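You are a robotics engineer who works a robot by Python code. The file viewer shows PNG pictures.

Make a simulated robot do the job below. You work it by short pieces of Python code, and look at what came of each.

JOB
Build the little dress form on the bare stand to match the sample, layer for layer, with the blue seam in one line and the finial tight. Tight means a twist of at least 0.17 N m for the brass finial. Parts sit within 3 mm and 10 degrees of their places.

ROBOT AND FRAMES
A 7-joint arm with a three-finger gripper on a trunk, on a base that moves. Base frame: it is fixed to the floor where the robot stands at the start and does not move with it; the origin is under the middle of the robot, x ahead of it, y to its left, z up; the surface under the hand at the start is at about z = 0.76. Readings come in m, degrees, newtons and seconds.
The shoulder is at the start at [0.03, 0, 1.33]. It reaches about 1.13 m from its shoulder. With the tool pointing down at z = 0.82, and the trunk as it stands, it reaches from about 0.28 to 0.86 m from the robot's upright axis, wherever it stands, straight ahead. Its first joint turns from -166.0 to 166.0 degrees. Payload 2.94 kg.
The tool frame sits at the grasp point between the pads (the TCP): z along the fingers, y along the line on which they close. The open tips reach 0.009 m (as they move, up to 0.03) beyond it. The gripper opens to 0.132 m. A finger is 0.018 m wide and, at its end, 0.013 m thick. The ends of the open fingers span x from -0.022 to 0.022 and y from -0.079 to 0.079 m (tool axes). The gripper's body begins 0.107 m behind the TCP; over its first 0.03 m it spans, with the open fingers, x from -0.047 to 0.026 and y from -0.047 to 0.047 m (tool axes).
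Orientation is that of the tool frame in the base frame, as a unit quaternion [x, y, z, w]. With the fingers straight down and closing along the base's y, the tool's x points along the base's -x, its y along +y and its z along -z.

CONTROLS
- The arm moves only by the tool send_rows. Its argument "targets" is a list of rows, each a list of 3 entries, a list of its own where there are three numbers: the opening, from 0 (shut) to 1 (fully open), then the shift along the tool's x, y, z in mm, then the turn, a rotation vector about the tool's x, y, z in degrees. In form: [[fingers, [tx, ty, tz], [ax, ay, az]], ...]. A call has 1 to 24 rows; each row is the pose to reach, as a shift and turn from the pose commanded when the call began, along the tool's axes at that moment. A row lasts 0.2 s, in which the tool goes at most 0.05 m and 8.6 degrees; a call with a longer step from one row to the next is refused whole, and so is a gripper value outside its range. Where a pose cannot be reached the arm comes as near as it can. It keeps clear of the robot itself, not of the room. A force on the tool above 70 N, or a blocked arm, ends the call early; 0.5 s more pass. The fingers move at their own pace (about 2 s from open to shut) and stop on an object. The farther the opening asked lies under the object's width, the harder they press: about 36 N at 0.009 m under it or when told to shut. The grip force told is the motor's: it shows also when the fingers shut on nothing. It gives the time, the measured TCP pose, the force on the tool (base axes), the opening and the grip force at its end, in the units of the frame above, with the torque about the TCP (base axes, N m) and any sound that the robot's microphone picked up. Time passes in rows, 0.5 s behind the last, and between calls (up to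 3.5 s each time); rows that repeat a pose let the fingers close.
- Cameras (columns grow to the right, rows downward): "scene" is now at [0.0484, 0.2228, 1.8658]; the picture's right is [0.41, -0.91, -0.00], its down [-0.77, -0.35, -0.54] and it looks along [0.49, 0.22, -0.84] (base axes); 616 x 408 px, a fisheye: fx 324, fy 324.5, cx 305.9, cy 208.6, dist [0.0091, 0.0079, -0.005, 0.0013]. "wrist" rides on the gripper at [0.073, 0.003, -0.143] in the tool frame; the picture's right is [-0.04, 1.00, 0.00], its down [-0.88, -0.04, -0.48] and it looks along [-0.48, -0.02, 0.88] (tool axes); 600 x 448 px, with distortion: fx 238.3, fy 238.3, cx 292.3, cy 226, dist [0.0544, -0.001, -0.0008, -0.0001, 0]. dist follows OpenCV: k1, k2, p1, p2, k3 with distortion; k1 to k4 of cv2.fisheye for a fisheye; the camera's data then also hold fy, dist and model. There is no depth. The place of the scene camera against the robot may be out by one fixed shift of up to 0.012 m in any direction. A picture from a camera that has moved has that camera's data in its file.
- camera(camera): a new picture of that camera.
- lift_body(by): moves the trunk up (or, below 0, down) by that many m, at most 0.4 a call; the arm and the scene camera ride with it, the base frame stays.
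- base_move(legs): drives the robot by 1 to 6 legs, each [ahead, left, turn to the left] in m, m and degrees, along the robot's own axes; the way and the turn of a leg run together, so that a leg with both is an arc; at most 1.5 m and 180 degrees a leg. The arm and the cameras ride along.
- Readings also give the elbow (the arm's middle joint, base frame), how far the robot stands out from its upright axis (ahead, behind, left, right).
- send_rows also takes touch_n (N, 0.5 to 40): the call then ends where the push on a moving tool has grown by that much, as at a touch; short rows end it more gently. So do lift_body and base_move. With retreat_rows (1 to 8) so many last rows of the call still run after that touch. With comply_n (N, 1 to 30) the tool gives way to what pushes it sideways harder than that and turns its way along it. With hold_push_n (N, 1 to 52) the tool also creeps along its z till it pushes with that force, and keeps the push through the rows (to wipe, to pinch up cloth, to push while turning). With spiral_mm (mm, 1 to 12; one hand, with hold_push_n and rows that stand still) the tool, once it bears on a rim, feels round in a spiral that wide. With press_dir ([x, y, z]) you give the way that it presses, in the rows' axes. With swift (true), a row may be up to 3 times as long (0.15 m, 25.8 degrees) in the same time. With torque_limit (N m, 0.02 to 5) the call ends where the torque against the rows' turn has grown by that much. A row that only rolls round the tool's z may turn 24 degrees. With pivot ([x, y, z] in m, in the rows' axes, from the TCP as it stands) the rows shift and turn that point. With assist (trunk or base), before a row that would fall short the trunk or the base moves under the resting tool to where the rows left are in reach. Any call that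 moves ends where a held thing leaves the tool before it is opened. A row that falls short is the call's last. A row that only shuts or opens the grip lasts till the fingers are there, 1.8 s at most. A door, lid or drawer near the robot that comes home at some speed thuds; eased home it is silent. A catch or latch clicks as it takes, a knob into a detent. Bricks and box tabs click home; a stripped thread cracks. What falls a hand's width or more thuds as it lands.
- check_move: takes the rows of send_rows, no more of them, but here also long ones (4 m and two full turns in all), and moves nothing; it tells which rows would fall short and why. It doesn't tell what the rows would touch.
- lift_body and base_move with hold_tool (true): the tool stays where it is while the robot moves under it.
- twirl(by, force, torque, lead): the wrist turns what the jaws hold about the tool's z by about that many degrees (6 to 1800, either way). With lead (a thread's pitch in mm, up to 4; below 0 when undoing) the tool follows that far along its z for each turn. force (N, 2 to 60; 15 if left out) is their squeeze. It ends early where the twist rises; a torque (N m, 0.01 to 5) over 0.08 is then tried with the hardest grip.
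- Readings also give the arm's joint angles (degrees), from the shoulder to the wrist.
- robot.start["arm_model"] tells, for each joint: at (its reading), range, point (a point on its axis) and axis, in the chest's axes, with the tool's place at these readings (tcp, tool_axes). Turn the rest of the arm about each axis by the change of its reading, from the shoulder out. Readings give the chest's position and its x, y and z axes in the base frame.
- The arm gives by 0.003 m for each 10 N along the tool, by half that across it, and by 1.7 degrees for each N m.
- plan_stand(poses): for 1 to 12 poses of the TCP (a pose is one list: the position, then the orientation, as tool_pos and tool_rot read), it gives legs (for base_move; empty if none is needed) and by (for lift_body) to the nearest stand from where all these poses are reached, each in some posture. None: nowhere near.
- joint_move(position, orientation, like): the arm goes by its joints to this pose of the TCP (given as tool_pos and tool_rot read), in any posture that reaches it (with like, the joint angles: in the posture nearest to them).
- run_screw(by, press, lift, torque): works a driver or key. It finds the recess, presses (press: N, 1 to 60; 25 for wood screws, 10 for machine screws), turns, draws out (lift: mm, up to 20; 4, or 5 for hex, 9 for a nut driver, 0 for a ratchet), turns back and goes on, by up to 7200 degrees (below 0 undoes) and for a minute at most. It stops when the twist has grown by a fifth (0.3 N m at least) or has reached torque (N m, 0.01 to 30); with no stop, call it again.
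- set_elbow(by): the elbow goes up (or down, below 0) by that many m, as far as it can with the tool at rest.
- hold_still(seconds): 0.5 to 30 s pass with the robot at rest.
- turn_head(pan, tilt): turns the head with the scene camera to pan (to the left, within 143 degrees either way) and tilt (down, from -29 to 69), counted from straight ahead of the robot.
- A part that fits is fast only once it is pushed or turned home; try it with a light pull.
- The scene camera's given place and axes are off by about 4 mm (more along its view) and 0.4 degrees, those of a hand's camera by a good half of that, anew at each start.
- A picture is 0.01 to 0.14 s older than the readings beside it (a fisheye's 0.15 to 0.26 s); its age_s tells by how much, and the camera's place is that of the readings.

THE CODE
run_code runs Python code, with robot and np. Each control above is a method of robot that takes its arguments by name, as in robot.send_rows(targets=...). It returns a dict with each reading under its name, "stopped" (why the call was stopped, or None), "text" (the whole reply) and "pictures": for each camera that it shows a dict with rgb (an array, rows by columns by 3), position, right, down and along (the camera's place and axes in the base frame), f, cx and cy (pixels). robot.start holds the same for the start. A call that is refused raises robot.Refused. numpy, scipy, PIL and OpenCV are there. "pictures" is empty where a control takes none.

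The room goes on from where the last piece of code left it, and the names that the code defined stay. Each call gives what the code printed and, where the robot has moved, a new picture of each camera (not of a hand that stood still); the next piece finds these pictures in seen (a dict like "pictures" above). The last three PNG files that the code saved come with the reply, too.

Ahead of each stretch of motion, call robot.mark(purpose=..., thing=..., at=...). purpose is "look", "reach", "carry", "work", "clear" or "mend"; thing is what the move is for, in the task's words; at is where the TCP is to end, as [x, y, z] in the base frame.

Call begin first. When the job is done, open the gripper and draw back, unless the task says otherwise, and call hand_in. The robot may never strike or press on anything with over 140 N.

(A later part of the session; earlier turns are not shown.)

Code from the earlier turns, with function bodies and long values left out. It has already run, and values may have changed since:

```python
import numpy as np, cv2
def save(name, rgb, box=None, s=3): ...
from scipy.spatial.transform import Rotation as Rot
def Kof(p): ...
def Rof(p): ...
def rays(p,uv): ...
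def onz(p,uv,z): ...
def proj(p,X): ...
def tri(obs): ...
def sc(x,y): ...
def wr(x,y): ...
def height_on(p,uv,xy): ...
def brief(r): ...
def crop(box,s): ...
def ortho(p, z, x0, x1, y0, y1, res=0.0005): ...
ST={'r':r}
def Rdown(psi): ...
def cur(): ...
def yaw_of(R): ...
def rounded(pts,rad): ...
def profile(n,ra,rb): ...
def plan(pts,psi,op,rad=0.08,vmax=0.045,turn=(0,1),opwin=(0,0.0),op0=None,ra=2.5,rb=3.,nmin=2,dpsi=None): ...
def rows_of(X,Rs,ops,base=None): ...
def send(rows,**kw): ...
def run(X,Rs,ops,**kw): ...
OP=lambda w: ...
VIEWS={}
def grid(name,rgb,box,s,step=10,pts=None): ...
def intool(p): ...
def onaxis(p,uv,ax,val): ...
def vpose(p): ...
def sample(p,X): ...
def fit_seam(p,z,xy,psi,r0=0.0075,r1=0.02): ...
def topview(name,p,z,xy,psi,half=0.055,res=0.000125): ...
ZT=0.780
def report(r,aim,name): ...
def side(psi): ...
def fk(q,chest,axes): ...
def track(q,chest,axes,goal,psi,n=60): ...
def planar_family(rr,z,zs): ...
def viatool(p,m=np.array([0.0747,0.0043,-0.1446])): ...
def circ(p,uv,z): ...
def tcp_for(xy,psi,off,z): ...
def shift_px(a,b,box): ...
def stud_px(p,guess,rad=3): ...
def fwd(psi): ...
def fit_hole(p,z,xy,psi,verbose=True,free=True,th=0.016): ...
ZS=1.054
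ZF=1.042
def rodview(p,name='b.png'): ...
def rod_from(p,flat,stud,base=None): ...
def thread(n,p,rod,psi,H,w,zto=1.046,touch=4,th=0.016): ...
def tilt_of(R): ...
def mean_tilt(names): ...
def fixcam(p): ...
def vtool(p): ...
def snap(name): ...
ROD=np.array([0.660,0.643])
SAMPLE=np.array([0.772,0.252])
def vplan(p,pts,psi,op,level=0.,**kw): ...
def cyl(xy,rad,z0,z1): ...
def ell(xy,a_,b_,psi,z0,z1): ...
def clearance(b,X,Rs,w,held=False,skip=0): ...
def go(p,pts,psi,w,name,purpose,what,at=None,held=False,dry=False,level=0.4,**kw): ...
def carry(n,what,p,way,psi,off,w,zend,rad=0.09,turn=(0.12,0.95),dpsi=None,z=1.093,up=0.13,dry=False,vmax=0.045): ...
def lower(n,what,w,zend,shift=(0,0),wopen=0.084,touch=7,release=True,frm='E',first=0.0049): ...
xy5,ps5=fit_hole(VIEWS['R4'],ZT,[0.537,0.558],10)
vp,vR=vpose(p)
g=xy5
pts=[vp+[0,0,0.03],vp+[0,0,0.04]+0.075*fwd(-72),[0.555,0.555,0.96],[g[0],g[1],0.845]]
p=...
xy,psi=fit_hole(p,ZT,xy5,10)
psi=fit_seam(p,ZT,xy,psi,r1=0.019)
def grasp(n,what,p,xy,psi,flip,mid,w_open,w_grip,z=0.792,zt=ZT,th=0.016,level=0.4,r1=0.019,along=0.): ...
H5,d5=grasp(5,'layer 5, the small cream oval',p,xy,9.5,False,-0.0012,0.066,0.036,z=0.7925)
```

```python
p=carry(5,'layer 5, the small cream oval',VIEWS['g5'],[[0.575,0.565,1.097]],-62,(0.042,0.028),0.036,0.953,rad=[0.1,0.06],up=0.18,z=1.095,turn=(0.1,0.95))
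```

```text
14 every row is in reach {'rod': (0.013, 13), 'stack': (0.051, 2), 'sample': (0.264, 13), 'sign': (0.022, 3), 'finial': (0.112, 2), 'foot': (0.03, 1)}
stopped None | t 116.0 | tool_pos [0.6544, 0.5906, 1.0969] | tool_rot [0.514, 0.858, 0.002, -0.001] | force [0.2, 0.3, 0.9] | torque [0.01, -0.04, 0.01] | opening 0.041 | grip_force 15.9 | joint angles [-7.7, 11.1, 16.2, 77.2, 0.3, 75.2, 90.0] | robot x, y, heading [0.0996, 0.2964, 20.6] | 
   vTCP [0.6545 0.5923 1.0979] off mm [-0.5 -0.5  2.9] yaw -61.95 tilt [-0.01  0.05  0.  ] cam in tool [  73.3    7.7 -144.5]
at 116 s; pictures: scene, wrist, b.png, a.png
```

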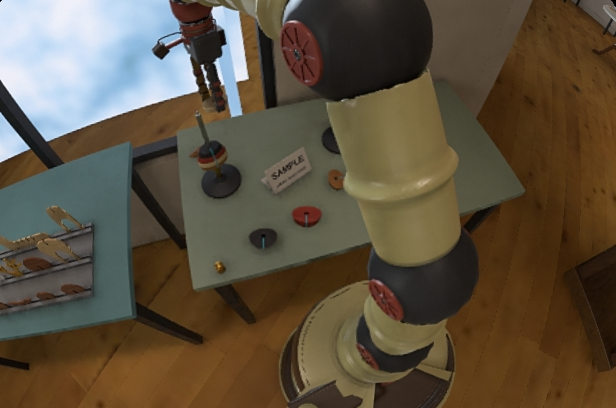

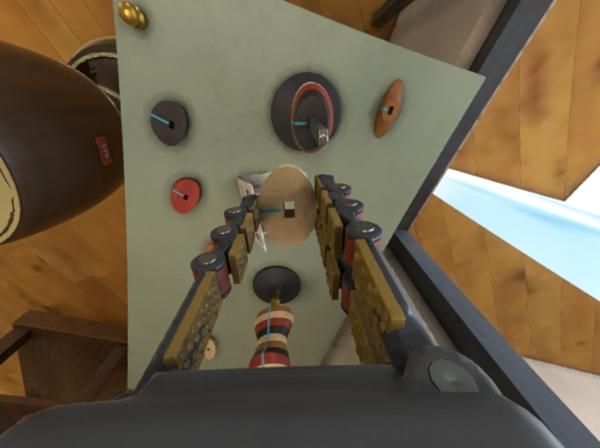

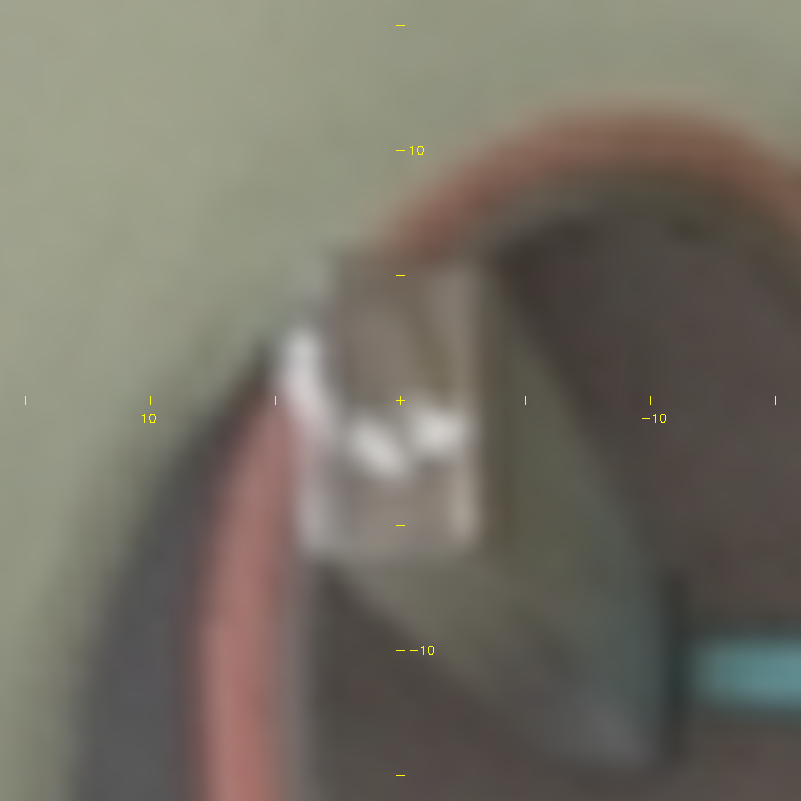

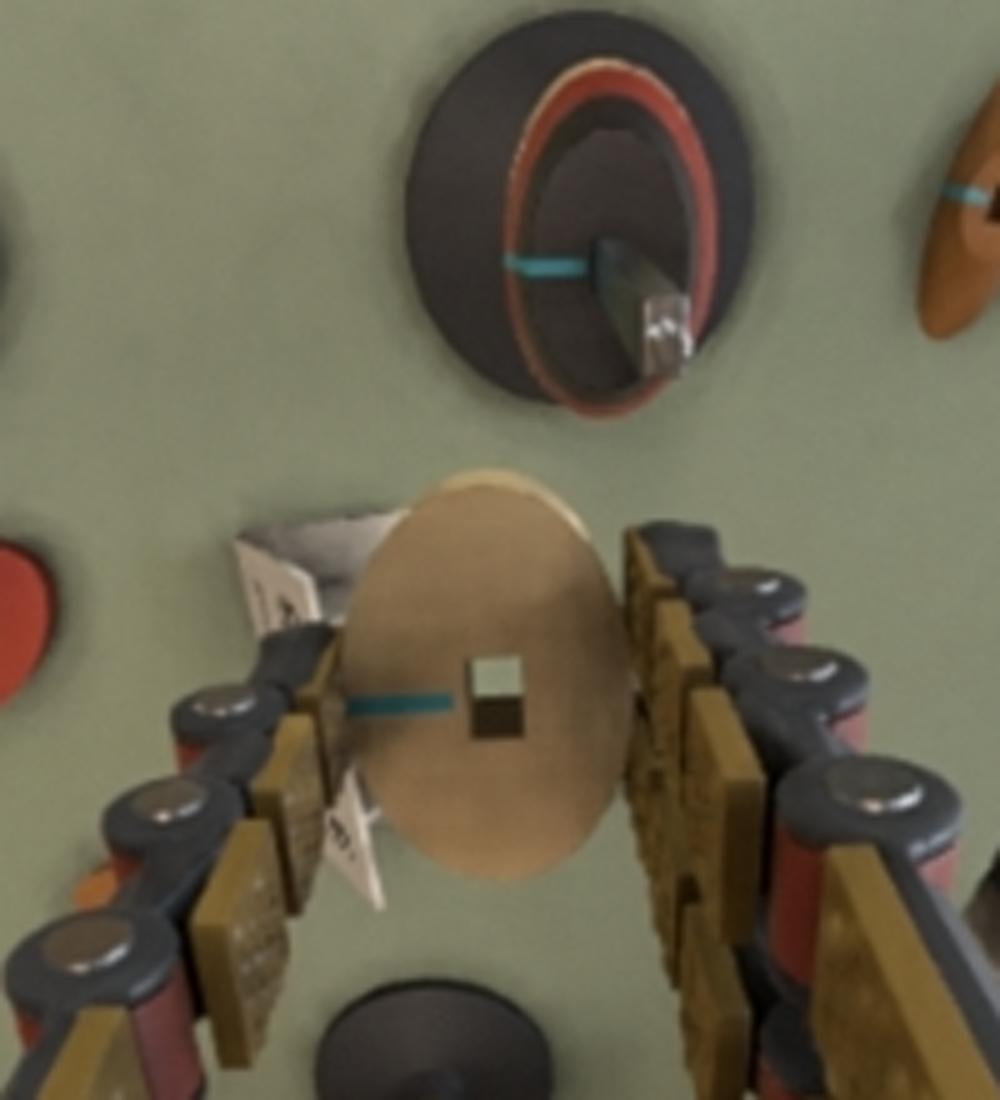

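```python
def over(n,p,rod,psi,H,w,th=0.016,gap=0.004):
    vp,vR=vpose(p); bot=H[2]+th
    top=tcp_for(rod,psi,H,ZS+bot+gap)
    X,Rs,ops,b=vplan(p,[top+[0,0,0.003],top],psi,OP(w),vmax=0.02,ra=1.5,rb=2.5,rad=0.012)
    r=send(rows_of(X,Rs,ops,b)); pc=report(r,X[-1],'C%d'%n); vp,vR=vpose(pc)
    a=np.linspace(0,6.283,20)
    ctr=vp+vR.apply([H[0],H[1],vp[2]-ZS-0.0005]); ring=ctr+np.c_[np.cos(a),np.sin(a),0*a]*0.00275
    c=np.round(proj(pc,[vp+vR.apply(H)])[0]).astype(int)
    cs=[vp+vR.apply(H+[sx*.0063,sy*.0038,0]) for sx in(-1,1) for sy in (-1,1)]
    grid('a.png',(255*(pc['rgb']/255.)**0.7).astype(np.uint8),(c[0]-16,c[1]-20,c[0]+16,c[1]+14),26,5,pts=np.vstack([proj(pc,ring),proj(pc,cs)]))
    print('stud if centred',proj(pc,[ctr]),'rod in tool by readings',np.round((vR.inv().apply(np.r_[rod,vp[2]-H[2]]-vp)-H)[:2]*1000,1))
    return pc
print(shift_px(VIEWS['g5'],p,(260,203,282,219)))
rod=rod_from(p,(391,405),(362,355))
p=over(5,p,rod,-62.5,H5,0.036)
```

```text
(0.9802372214578997, np.float32(-0.1720581), np.float32(-0.21328735))
rod by flat [0.6602 0.6433] by stud [0.66   0.6431] diff mm along/side [ 0.14 -0.28]
stopped None | t 117.3 | tool_pos [0.6615, 0.6399, 1.0831] | tool_rot [0.518, 0.855, -0.002, -0.002] | force [0.2, 0.3, -0.2] | torque [0.03, 0.02, 0.03] | opening 0.041 | grip_force 15.8 | joint angles [-11.6, 15.9, 15.5, 72.9, 0.1, 75.7, 94.4] | robot x, y, heading [0.0996, 0.2964, 20.6] | 
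   vTCP [0.6591 0.6435 1.0842] off mm [-0.5  1.2 -2.7] yaw -62.43 tilt [-0.23  0.27 -0.  ] cam in tool [  76.1    5.9 -144.7]
stud if centred [[289.117  200.6722]] rod in tool by readings [-1.3 -0. ]
at 117 s; pictures: scene, wrist, a.png
```

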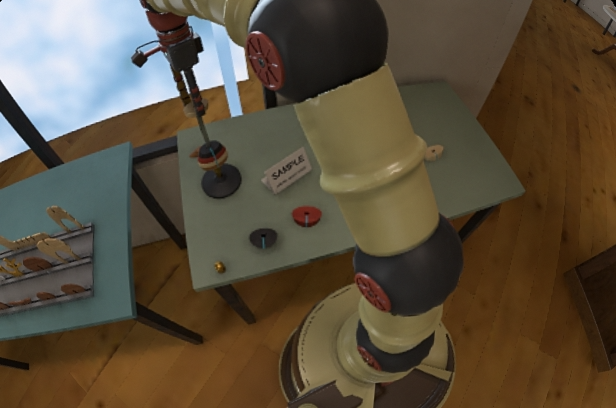

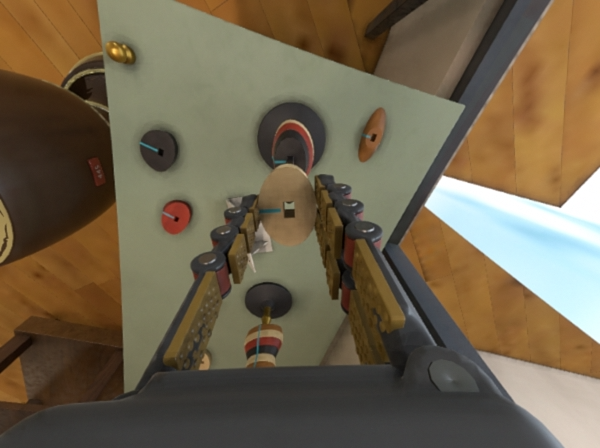

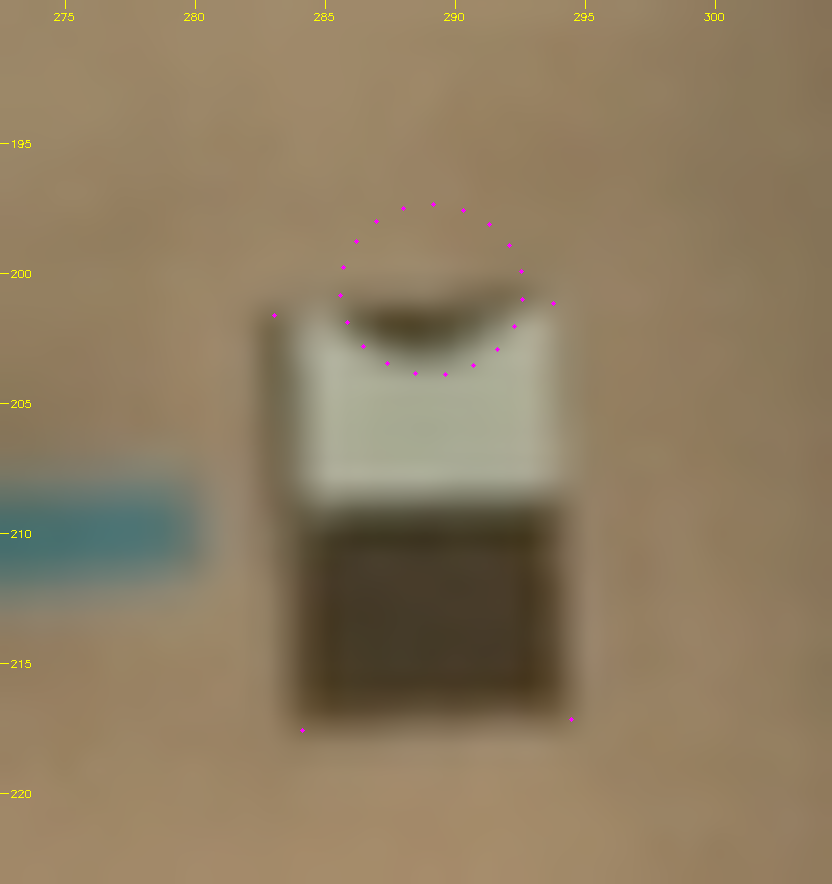

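```python
p=lower(5,'layer 5',0.036,0.9535,shift=(0.2,-0.1),wopen=0.070,frm='C',first=0.003,touch=6); NST=5
```

```text
stopped None | t 123.7 | tool_pos [0.6623, 0.6415, 0.9522] | tool_rot [0.519, 0.855, 0.0, -0.003] | force [0.3, -0.8, -0.3] | torque [-0.01, 0.0, -0.02] | opening 0.07 | grip_force 0.0 | joint angles [-11.4, 17.5, 22.7, 79.0, 0.5, 60.6, 94.0] | robot x, y, heading [0.0996, 0.2964, 20.6] | 
   vTCP [0.6591 0.6431 0.9532] off mm [ 0.2 -0.5 -0.3] yaw -62.47 tilt [0.27 0.29 0.  ] cam in tool [  74.1    4.  -144.9]
force in tool [-0.9 -0.1  0.3]
at 124 s; pictures: scene, wrist, b.png, a.png
```

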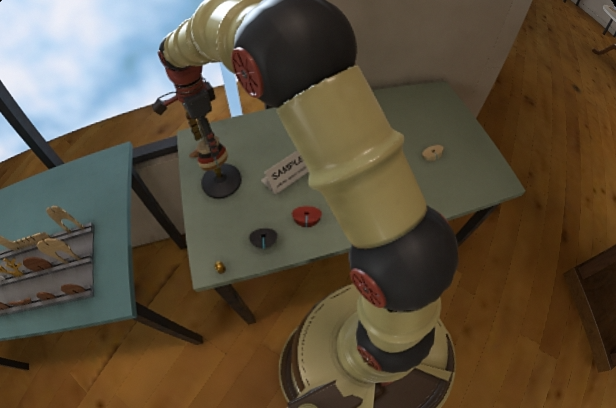

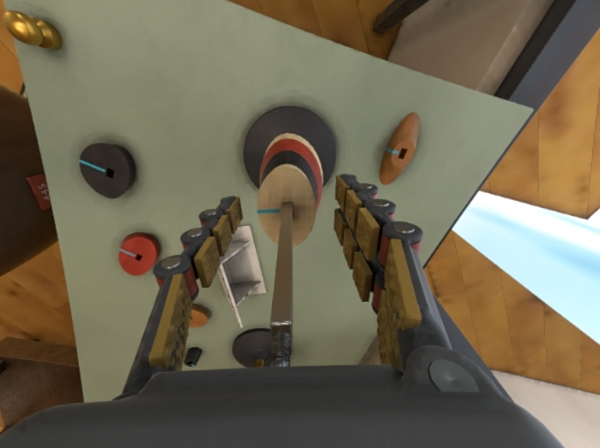

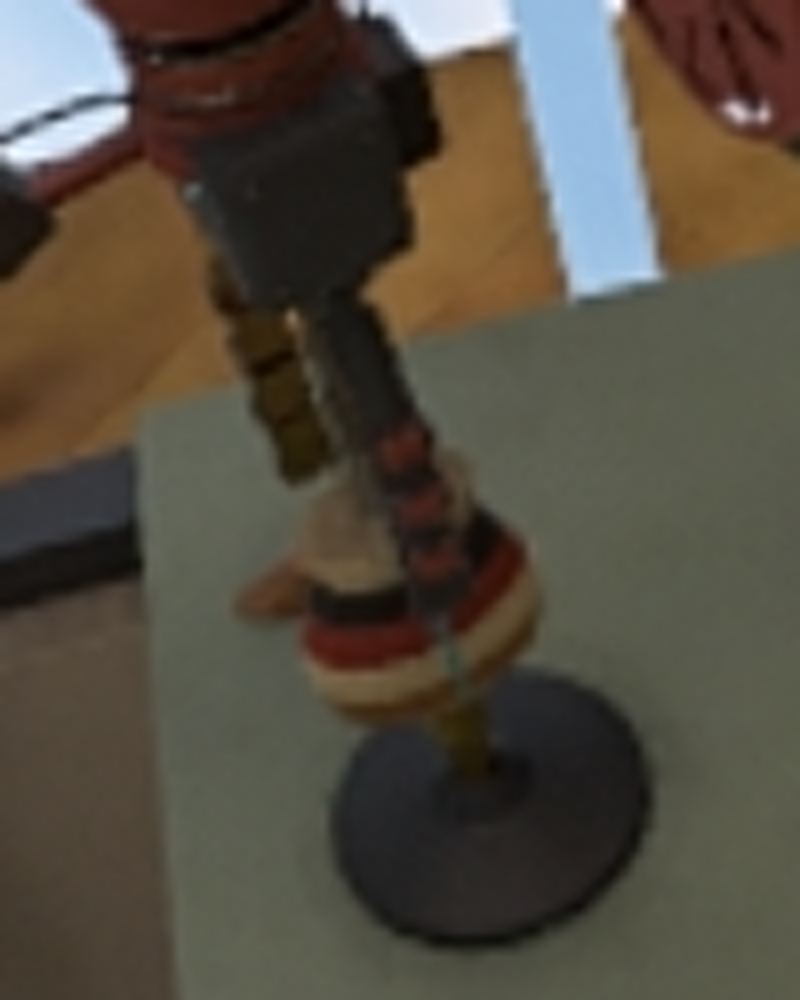

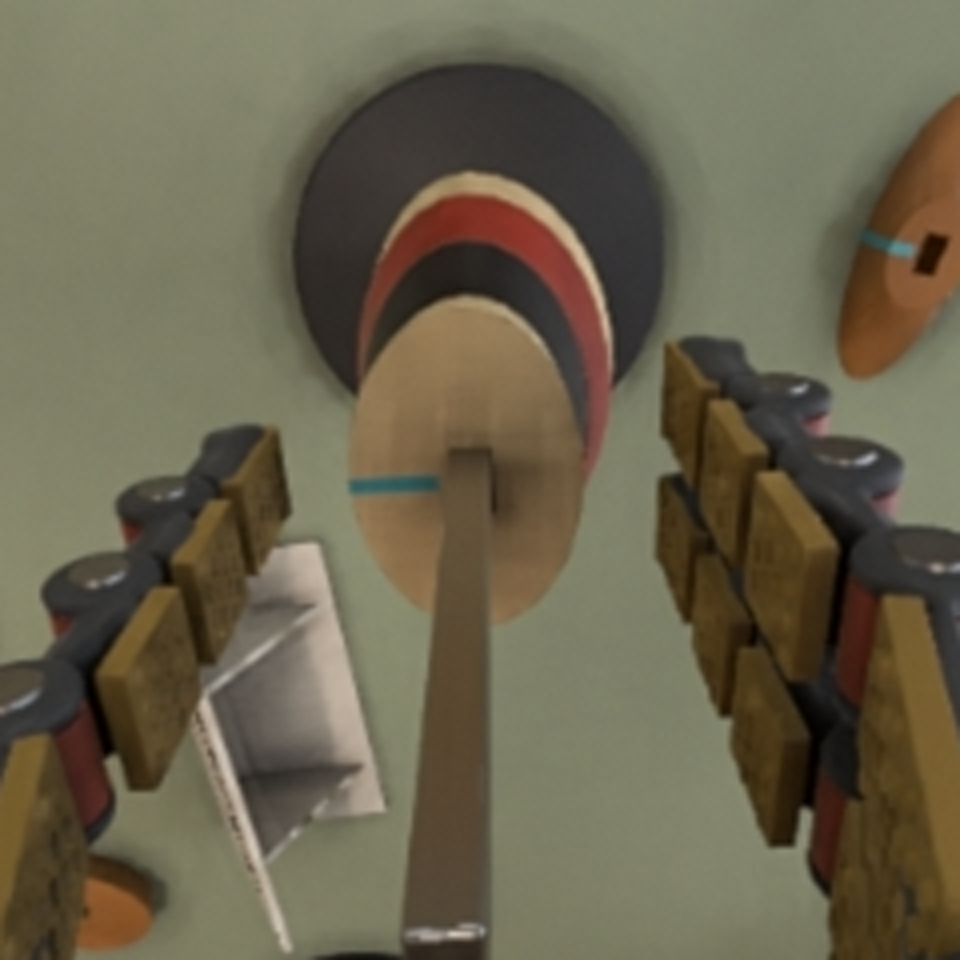

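```python
xy6,ps6=fit_hole(VIEWS['h2'],ZT,[0.611,0.302],8)
p=VIEWS['R5']; vp,vR=vpose(p); g=xy6+side(8)*-0.002
pts=[vp+[0,0,0.035],vp+[0,0,0.045]+0.075*fwd(-66),[0.615,0.33,0.95],[g[0],g[1],0.845]]
p=go(p,pts,8,0.072,'h6','reach','layer 6, the small tan oval',at=[g[0],g[1],0.792],rad=[0.02,0.04,0.07],turn=(0.22,0.95),ra=3.5,rb=3,vmax=0.044)
xy,psi=fit_hole(p,ZT,xy6,8); psi=fit_seam(p,ZT,xy,psi,r1=0.022)
topview('a.png',p,ZT,xy,psi)
```

```text
hole [0.6109 0.3036] psi 9.2 size 12.4 x 7.7 rms 4.1
15 every row is in reach {'rod': (0.017, 1), 'stack': (0.001, 1), 'sample': (0.055, 14), 'sign': (0.024, 12), 'finial': (0.254, 1), 'foot': (0.157, 1)}
Traceback (most recent call last):
  File "code49", line 5, in <module>
    p=go(p,pts,8,0.072,'h6','reach','layer 6, the small tan oval',at=[g[0],g[1],0.792],rad=[0.02,0.04,0.07],turn=(0.22,0.95),ra=3.5,rb=3,vmax=0.044)
  File "code34", line 37, in go
    assert len(rows)<=24 and 'every row' in chk and min(v[0] for v in cl.values())>0.006
           ^^^^^^^^^^^^^^^^^^^^^^^^^^^^^^^^^^^^^^^^^^^^^^^^^^^^^^^^^^^^^^^^^^^^^^^^^^^^^
AssertionError
at 124 s; pictures: scene, wrist
```

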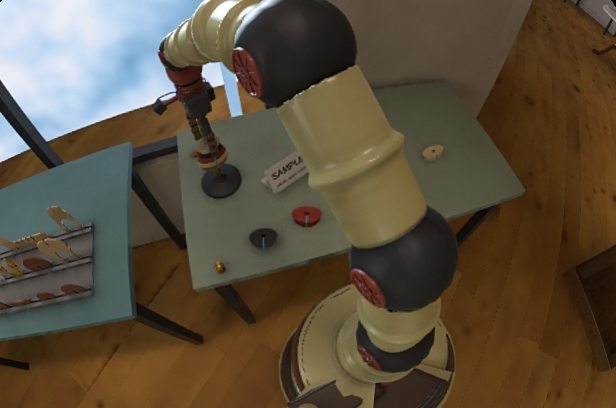

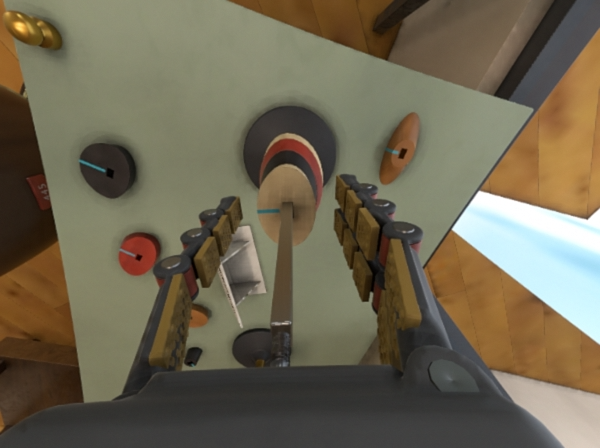

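```python
OUT=[(0.040,0.025,0.028),(0.044,0.0265,0.0315),(0.042,0.0265,0.030),(0.0365,0.0235,0.024),(0.0285,0.0205,0.019),(0.031,0.0225,0.020),(0.0355,0.027,0.022),(0.038,0.035,0.024),(0.041,0.030,0.023),(0.047,0.020,0.020),(0.017,0.015,0.015),(0.014,0.014,0.014)]
def stack_pts(n):
    out=[];a=np.linspace(0,6.283,33)[:-1]
    for i in range(n):
        for t in (0,.5,1):
            A,F,B=np.array(OUT[i])*(1-t)+np.array(OUT[i+1])*t; z=0.86+0.016*(i+t)+(0.008*t if i==10 else 0)
            s=np.sin(a); out.append(np.c_[ROD+np.outer(np.cos(a)*A,fwd(-62)[:2])+np.outer(np.where(s>0,s*B,s*F),side(-62)),np.full(len(a),z)])
    return np.vstack(out)
def clearance(b,X,Rs,w,held=False,skip=0):
    obs={'rod':np.vstack([cyl(ROD,0.0063,0.86,ZF),cyl(ROD,0.003,ZF,ZS)]),'stack':stack_pts(NST),
         'sample':np.vstack([cyl(SAMPLE,0.05,0.86,1.02),cyl(SAMPLE,0.015,1.02,1.085),cyl(SAMPLE,0.062,0.764,0.775)]),
         'sign':ell((0.648,0.44),0.085,0.04,-60,0.764,0.835),'finial':cyl((0.379,0.646),0.012,0.764,0.80),'foot':cyl(ROD,0.062,0.764,0.78)}
    boxes=[([-.025,w/2,-.107],[.025,w/2+.02,.027]),([-.012,-w/2-.02,-.107],[.012,-w/2,.027]),([-.05,-.05,-.25],[.028,.05,-.107]),([-.075,-.03,-.2],[-.05,.03,-.12]),([.028,-.025,-.2],[.1,.025,-.12])]
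    if held: boxes.append(([-.047,-w/2,.012],[.047,w/2,.028]))
    XX=np.vstack([b[0],X]);RR=[b[1]]+list(Rs);out={}
    for i in range(skip,len(XX)-1):
        for t in (.33,.67,1):
            x=XX[i]*(1-t)+XX[i+1]*t;R=RR[i]*Rot.from_rotvec((RR[i].inv()*RR[i+1]).as_rotvec()*t)
            for k,O in obs.items():
                L=R.inv().apply(O-x)
                d=min(np.linalg.norm(np.maximum(0,np.maximum(np.array(lo)-L,L-np.array(hi))),axis=1).min() for lo,hi in boxes)
                if d<out.get(k,(9,))[0]: out[k]=(round(float(d),3),i)
    return out
p=VIEWS['R5']
p=go(p,pts,8,0.072,'h6','reach','layer 6, the small tan oval',at=[g[0],g[1],0.792],rad=[0.02,0.04,0.07],turn=(0.22,0.95),ra=3.5,rb=3,vmax=0.044)
xy,psi=fit_hole(p,ZT,xy6,8); psi=fit_seam(p,ZT,xy,psi,r1=0.022)
topview('a.png',p,ZT,xy,psi)
```

```text
15 every row is in reach {'rod': (0.017, 1), 'stack': (0.014, 1), 'sample': (0.038, 14), 'sign': (0.024, 12), 'finial': (0.254, 1), 'foot': (0.157, 1)}
stopped None | t 127.7 | tool_pos [0.6139, 0.2994, 0.8438] | tool_rot [-0.07, 0.998, 0.002, -0.001] | force [0.4, 0.4, 0.1] | torque [-0.01, 0.0, 0.0] | opening 0.0722 | grip_force 0.0 | joint angles [21.5, 3.5, 34.9, 101.6, 0.4, 40.0, -9.3] | robot x, y, heading [0.0996, 0.2964, 20.6] | 
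   vTCP [0.6115 0.3004 0.8475] off mm [ 0.3 -1.1  2.5] yaw 7.99 tilt [ 0.14  0.18 -0.  ] cam in tool [  73.5    7.8 -147.6]
hole [0.6121 0.3027] psi 8.9 size 12.8 x 7.5 rms 2.5
seam psi 8.9 (through the hole 9.3), passes hole by 0.10 mm
at 128 s; pictures: scene, wrist, a.png
```

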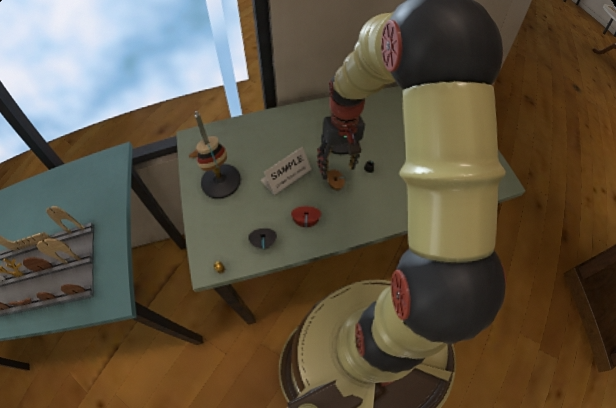

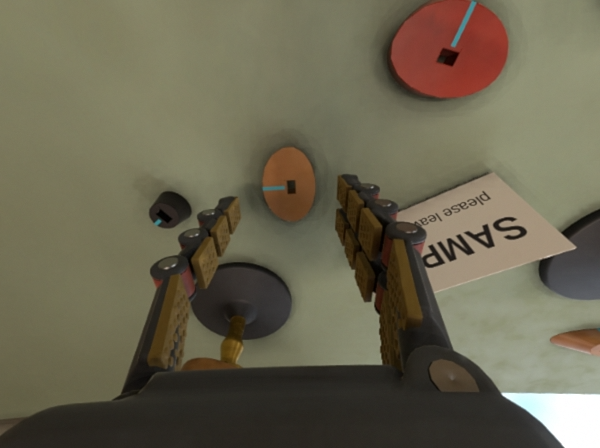

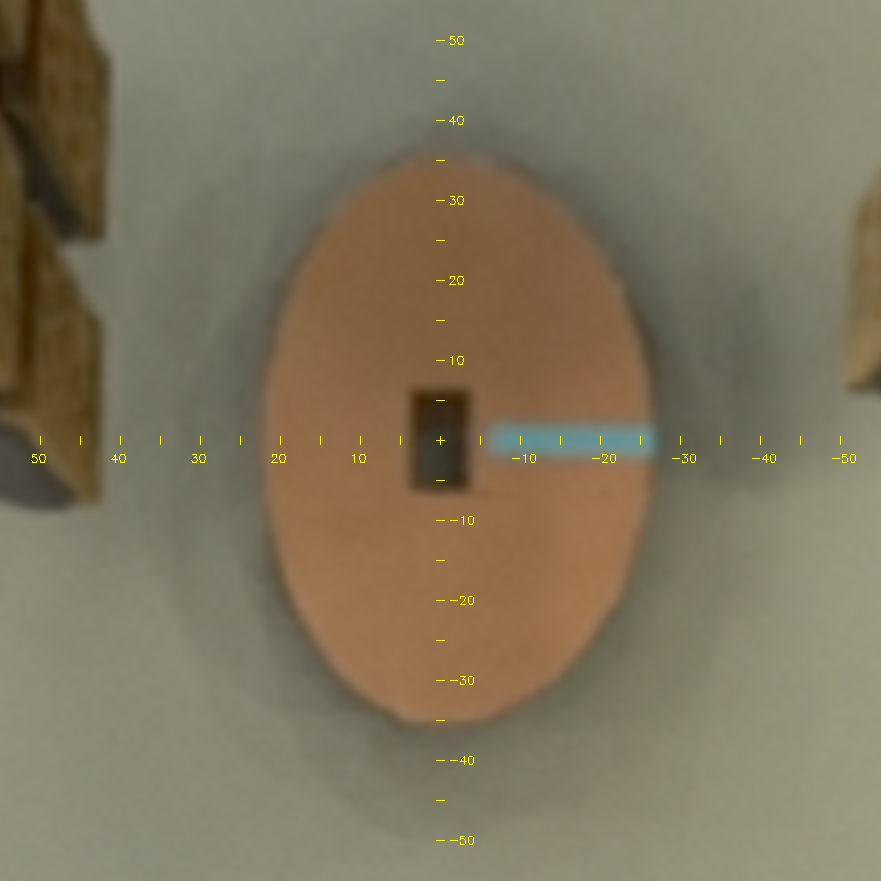

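```python
H6,d6=grasp(6,'layer 6, the small tan oval',p,xy,9.0,False,-0.0024,0.072,0.0425,z=0.794,level=0.3)
r=ST['r']
if r['stopped'] is None and 0.045<r['opening']<0.051 and r['grip_force']>8 and abs(r['force'][2])<6 and np.linalg.norm(H6[:2])<0.005:
    p=carry(6,'layer 6, the small tan oval',VIEWS['g6'],[[0.63,0.46,1.09]],-62,(0.050,0.018),0.0425,0.969,rad=[0.1,0.1],up=0.16,z=1.094,turn=(0.15,0.95))
    print(shift_px(VIEWS['g6'],p,(257,203,282,219)))
```

```text
{'rod': (0.279, 6), 'stack': (0.246, 1), 'sample': (0.036, 2), 'sign': (0.028, 3), 'finial': (0.344, 6), 'foot': (0.223, 3)}
stopped None | t 130.3 | tool_pos [0.6152, 0.2998, 0.7916] | tool_rot [-0.078, 0.997, 0.001, -0.001] | force [0.4, -0.1, 0.7] | torque [0.0, -0.02, 0.0] | opening 0.0473 | grip_force 13.5 | joint angles [21.4, 7.6, 37.9, 100.5, 0.4, 33.9, -10.3] | robot x, y, heading [0.0996, 0.2964, 20.6] | 
   vTCP [0.614  0.3026 0.7921] off mm [ 1.6  2.3 -1.9] yaw 9.18 tilt [ 0.21  0.07 -0.  ] cam in tool [  72.3    8.6 -144.3]
hole [0.6132 0.3043] psi 8.0 size 12.7 x 7.8 rms 2.8
seam psi 9.9 (through the hole 9.3), passes hole by -0.15 mm
hole in tool [0.0006 0.0018 0.0129] turned in hand 0.1
15 every row is in reach {'rod': (0.012, 14), 'stack': (0.125, 12), 'sample': (0.036, 3), 'sign': (0.031, 3), 'finial': (0.349, 11), 'foot': (0.233, 1)}
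stopped None | t 134.5 | tool_pos [0.6694, 0.5879, 1.0936] | tool_rot [0.515, 0.857, 0.0, 0.001] | force [-0.5, 0.5, 0.6] | torque [0.03, 0.02, 0.0] | opening 0.0473 | grip_force 13.3 | joint angles [-7.0, 12.6, 16.0, 75.6, -0.1, 75.4, 89.6] | robot x, y, heading [0.0996, 0.2964, 20.6] | 
   vTCP [0.6661 0.5898 1.0957] off mm [-1.5 -0.6  1.7] yaw -62.12 tilt [-0.23 -0.17  0.  ] cam in tool [  75.     4.3 -145.6]
(0.9876753384153814, np.float32(0.07333374), np.float32(-0.14562988))
at 134 s; pictures: scene, wrist, b.png, a.png
```

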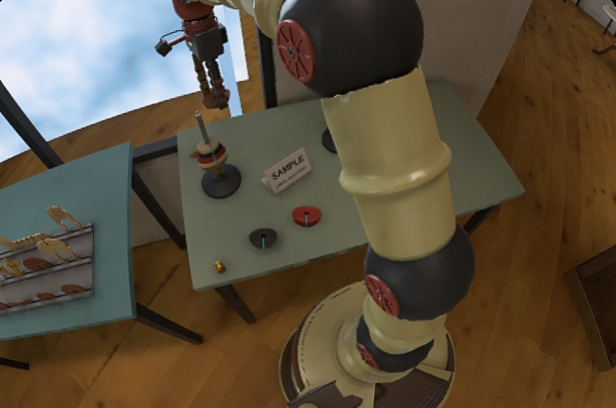

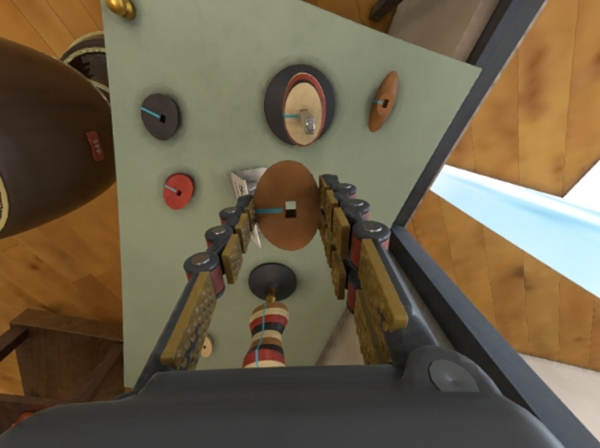

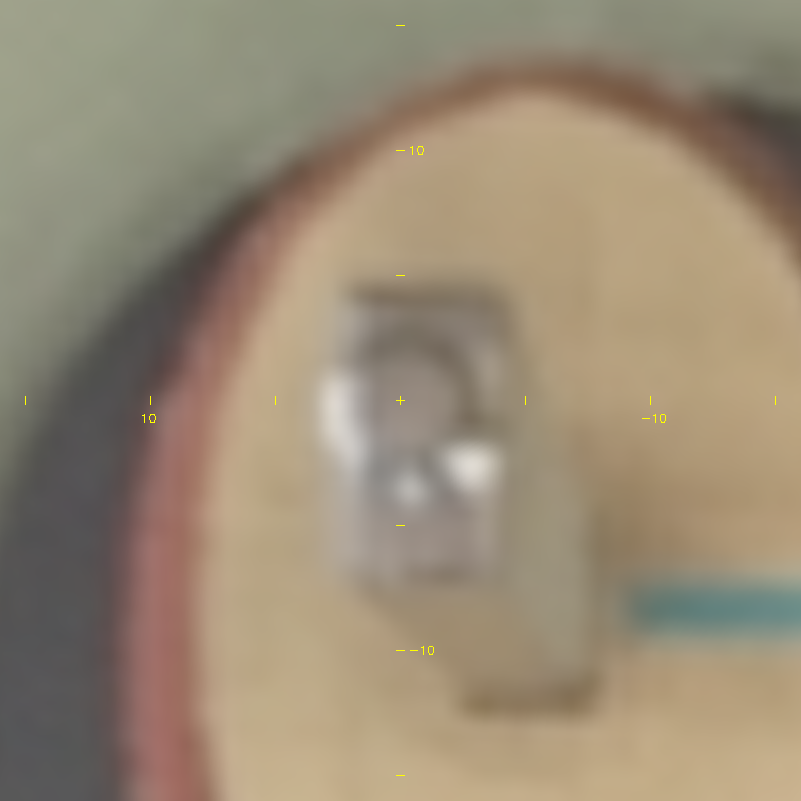

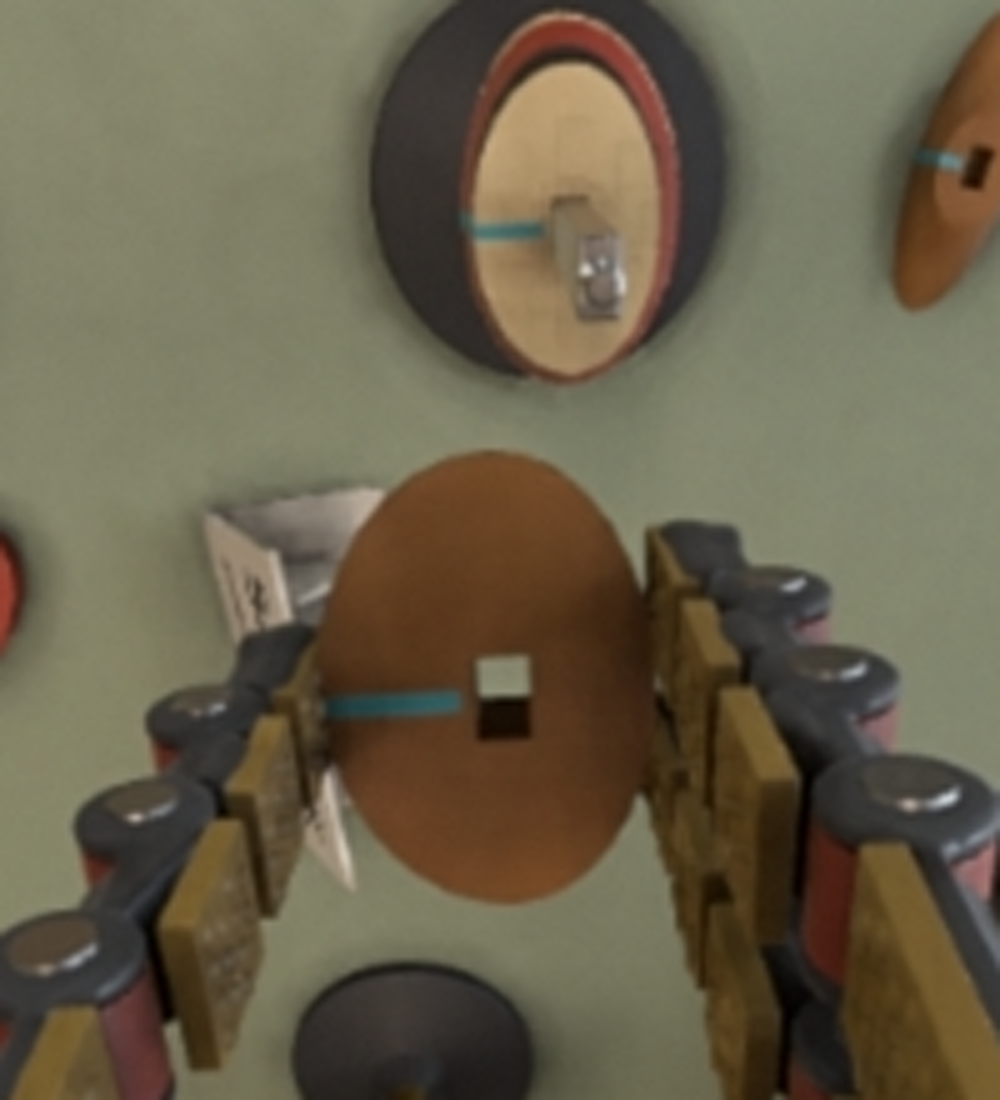

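```python
rod=rod_from(p,(421,436),(413,393))
p=over(6,p,rod,-62.2,H6,0.0425,gap=0.0045)
```

```text
rod by flat [0.6586 0.6439] by stud [0.6583 0.6434] diff mm along/side [ 0.35 -0.46]
stopped None | t 136.0 | tool_pos [0.6593, 0.6408, 1.0846] | tool_rot [0.515, 0.857, 0.0, 0.001] | force [-1.0, -0.2, -0.1] | torque [-0.01, 0.01, 0.0] | opening 0.0473 | grip_force 12.9 | joint angles [-11.7, 15.2, 15.8, 73.4, -0.1, 75.4, 94.3] | robot x, y, heading [0.0996, 0.2964, 20.6] | 
   vTCP [0.657  0.6405 1.0864] off mm [-0.1 -1.7 -1. ] yaw -62.23 tilt [-0.18 -0.04 -0.  ] cam in tool [  72.4    4.6 -145.5]
stud if centred [[290.3351 199.6171]] rod in tool by readings [1.5 0.9]
at 136 s; pictures: scene, wrist, a.png
```

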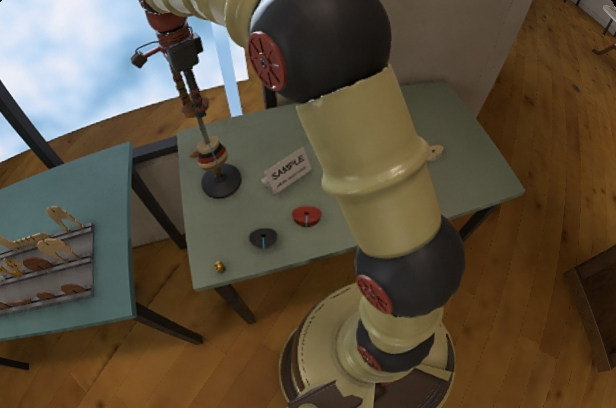

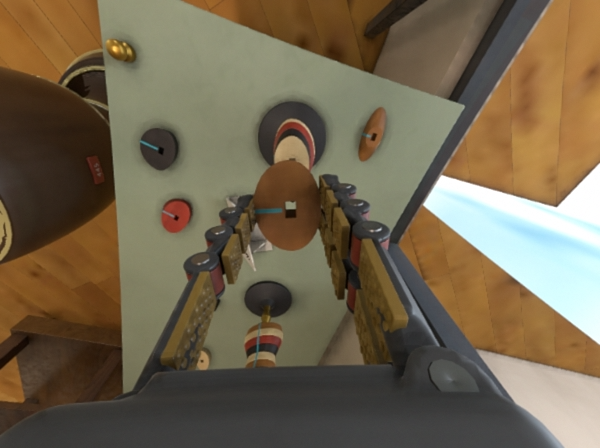

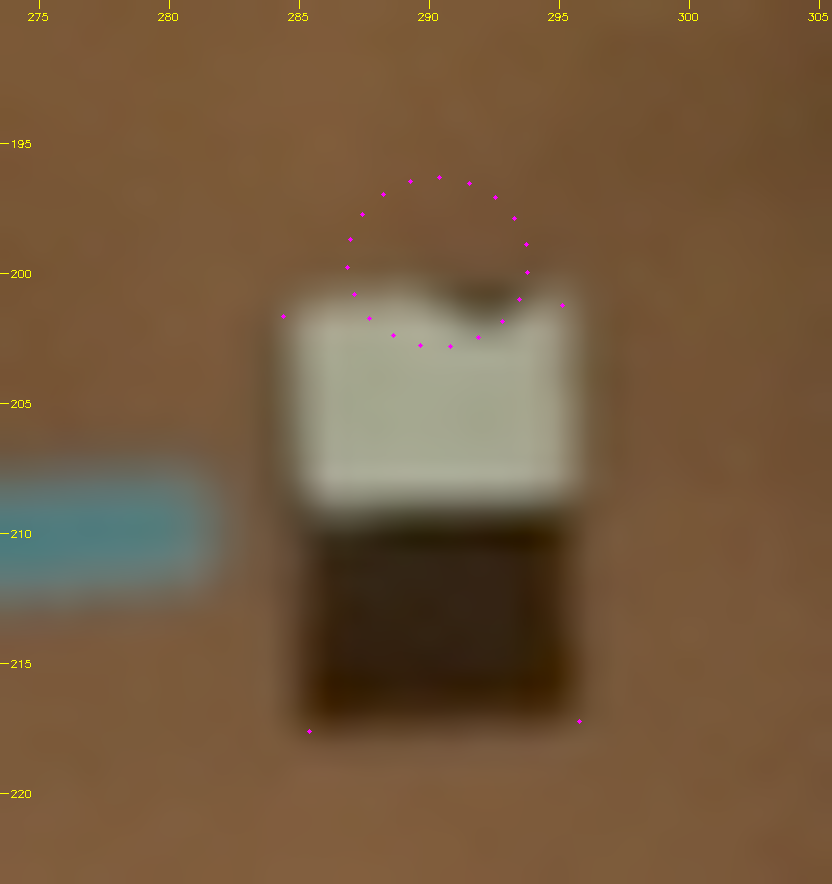

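```python
p=lower(6,'layer 6',0.0425,0.9693,shift=(0.4,1.2),wopen=0.080,frm='C',first=0.001,touch=6); NST=6
```

```text
stopped None | t 141.7 | tool_pos [0.6603, 0.6402, 0.9666] | tool_rot [0.515, 0.857, -0.001, 0.002] | force [-0.6, 0.1, 0.2] | torque [0.01, -0.01, 0.02] | opening 0.0797 | grip_force 0.0 | joint angles [-11.7, 16.6, 22.3, 79.0, -0.3, 61.8, 94.4] | robot x, y, heading [0.0996, 0.2964, 20.6] | 
   vTCP [0.6584 0.6412 0.9681] off mm [ 0.5 -0.3 -1.2] yaw -62.13 tilt [-0.43 -0.23  0.  ] cam in tool [  73.7    5.2 -145. ]
force in tool [ 0.4 -0.5 -0.2]
at 142 s; pictures: scene, wrist, b.png, a.png
```

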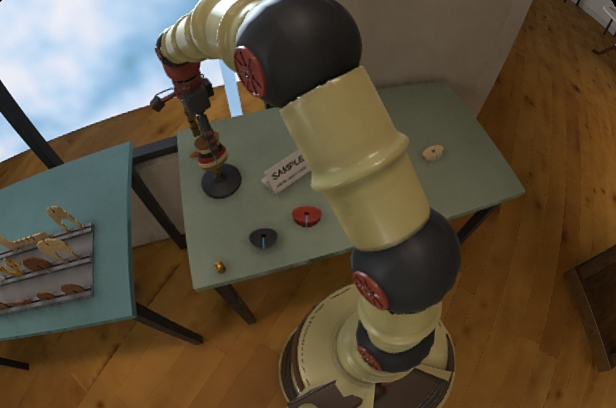

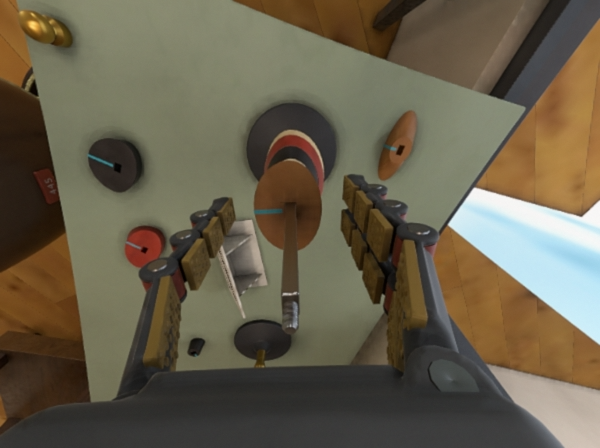

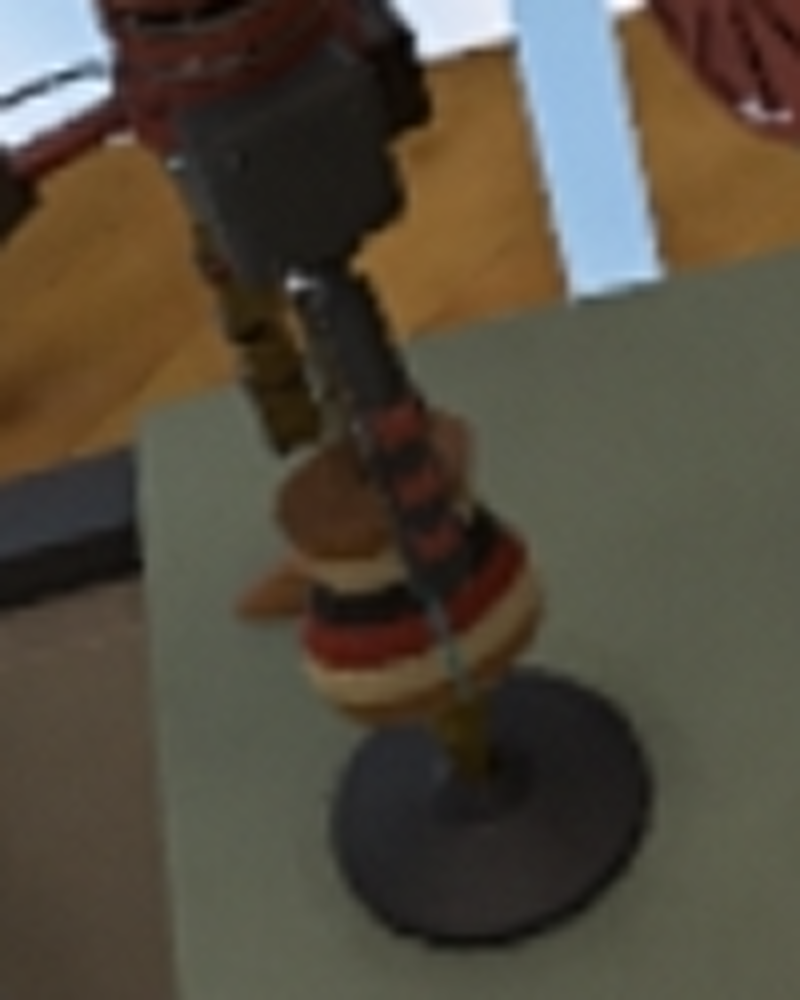

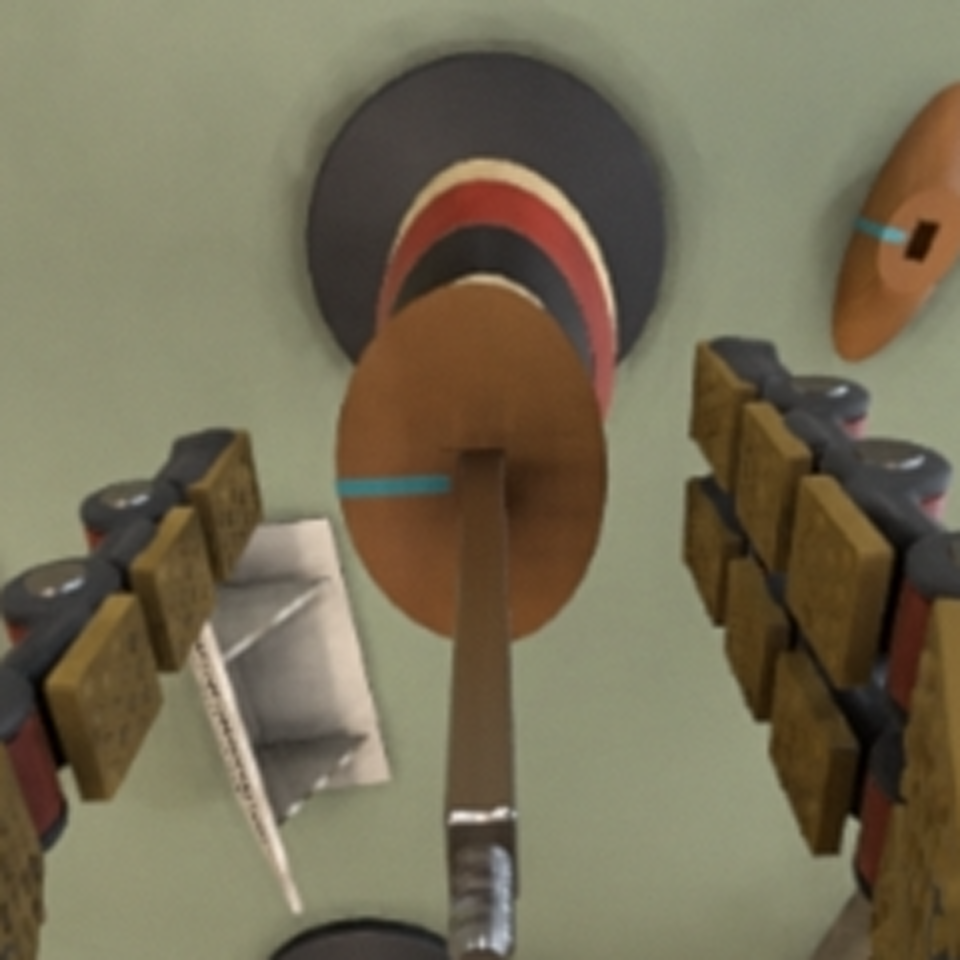

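```python
xy7,ps7=fit_hole(VIEWS['g5'],ZT,[0.456,0.525],-91); ps7=fit_seam(VIEWS['g5'],ZT,xy7,ps7,r1=0.025)
p=VIEWS['R6']; vp,vR=vpose(p); g=xy7+side(ps7)*-0.0055
pts=[vp+[0,0,0.025],vp+[0,0,0.035]+0.075*fwd(-72),[0.48,0.53,0.95],[g[0],g[1],0.845]]
p=go(p,pts,ps7,0.082,'h7','reach','layer 7, the black oval with the deep front',at=[g[0],g[1],0.792],rad=[0.02,0.04,0.07],turn=(0.25,0.95),ra=3.5,rb=3,vmax=0.044)
xy,psi=fit_hole(p,ZT,xy7,ps7); psi=fit_seam(p,ZT,xy,psi,r1=0.03)
topview('a.png',p,ZT,xy,psi)
```

```text
hole [0.4558 0.5269] psi -90.1 size 13.2 x 7.9 rms 7.3
seam psi -91.5 (through the hole -90.8), passes hole by 0.23 mm
12 every row is in reach {'rod': (0.026, 3), 'stack': (0.007, 4), 'sample': (0.23, 3), 'sign': (0.075, 9), 'finial': (0.096, 11), 'foot': (0.119, 11)}
stopped None | t 144.5 | tool_pos [0.4502, 0.5292, 0.8438] | tool_rot [0.713, 0.701, -0.002, 0.0] | force [-0.4, 0.9, -0.2] | torque [0.03, 0.03, 0.0] | opening 0.082 | grip_force 0.0 | joint angles [-14.0, -8.1, 38.2, 114.6, 0.0, 35.3, 125.5] | robot x, y, heading [0.0996, 0.2964, 20.6] | 
   vTCP [0.45   0.5303 0.8445] off mm [-0.4  3.3 -0.5] yaw -91.10 tilt [-0.3   0.18 -0.  ] cam in tool [  72.8    6.1 -144.3]
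hole [0.4558 0.5265] psi -92.8 size 12.6 x 8.1 rms 2.8
seam psi -91.6 (through the hole -91.7), passes hole by -0.02 mm
at 145 s; pictures: scene, wrist, a.png
```

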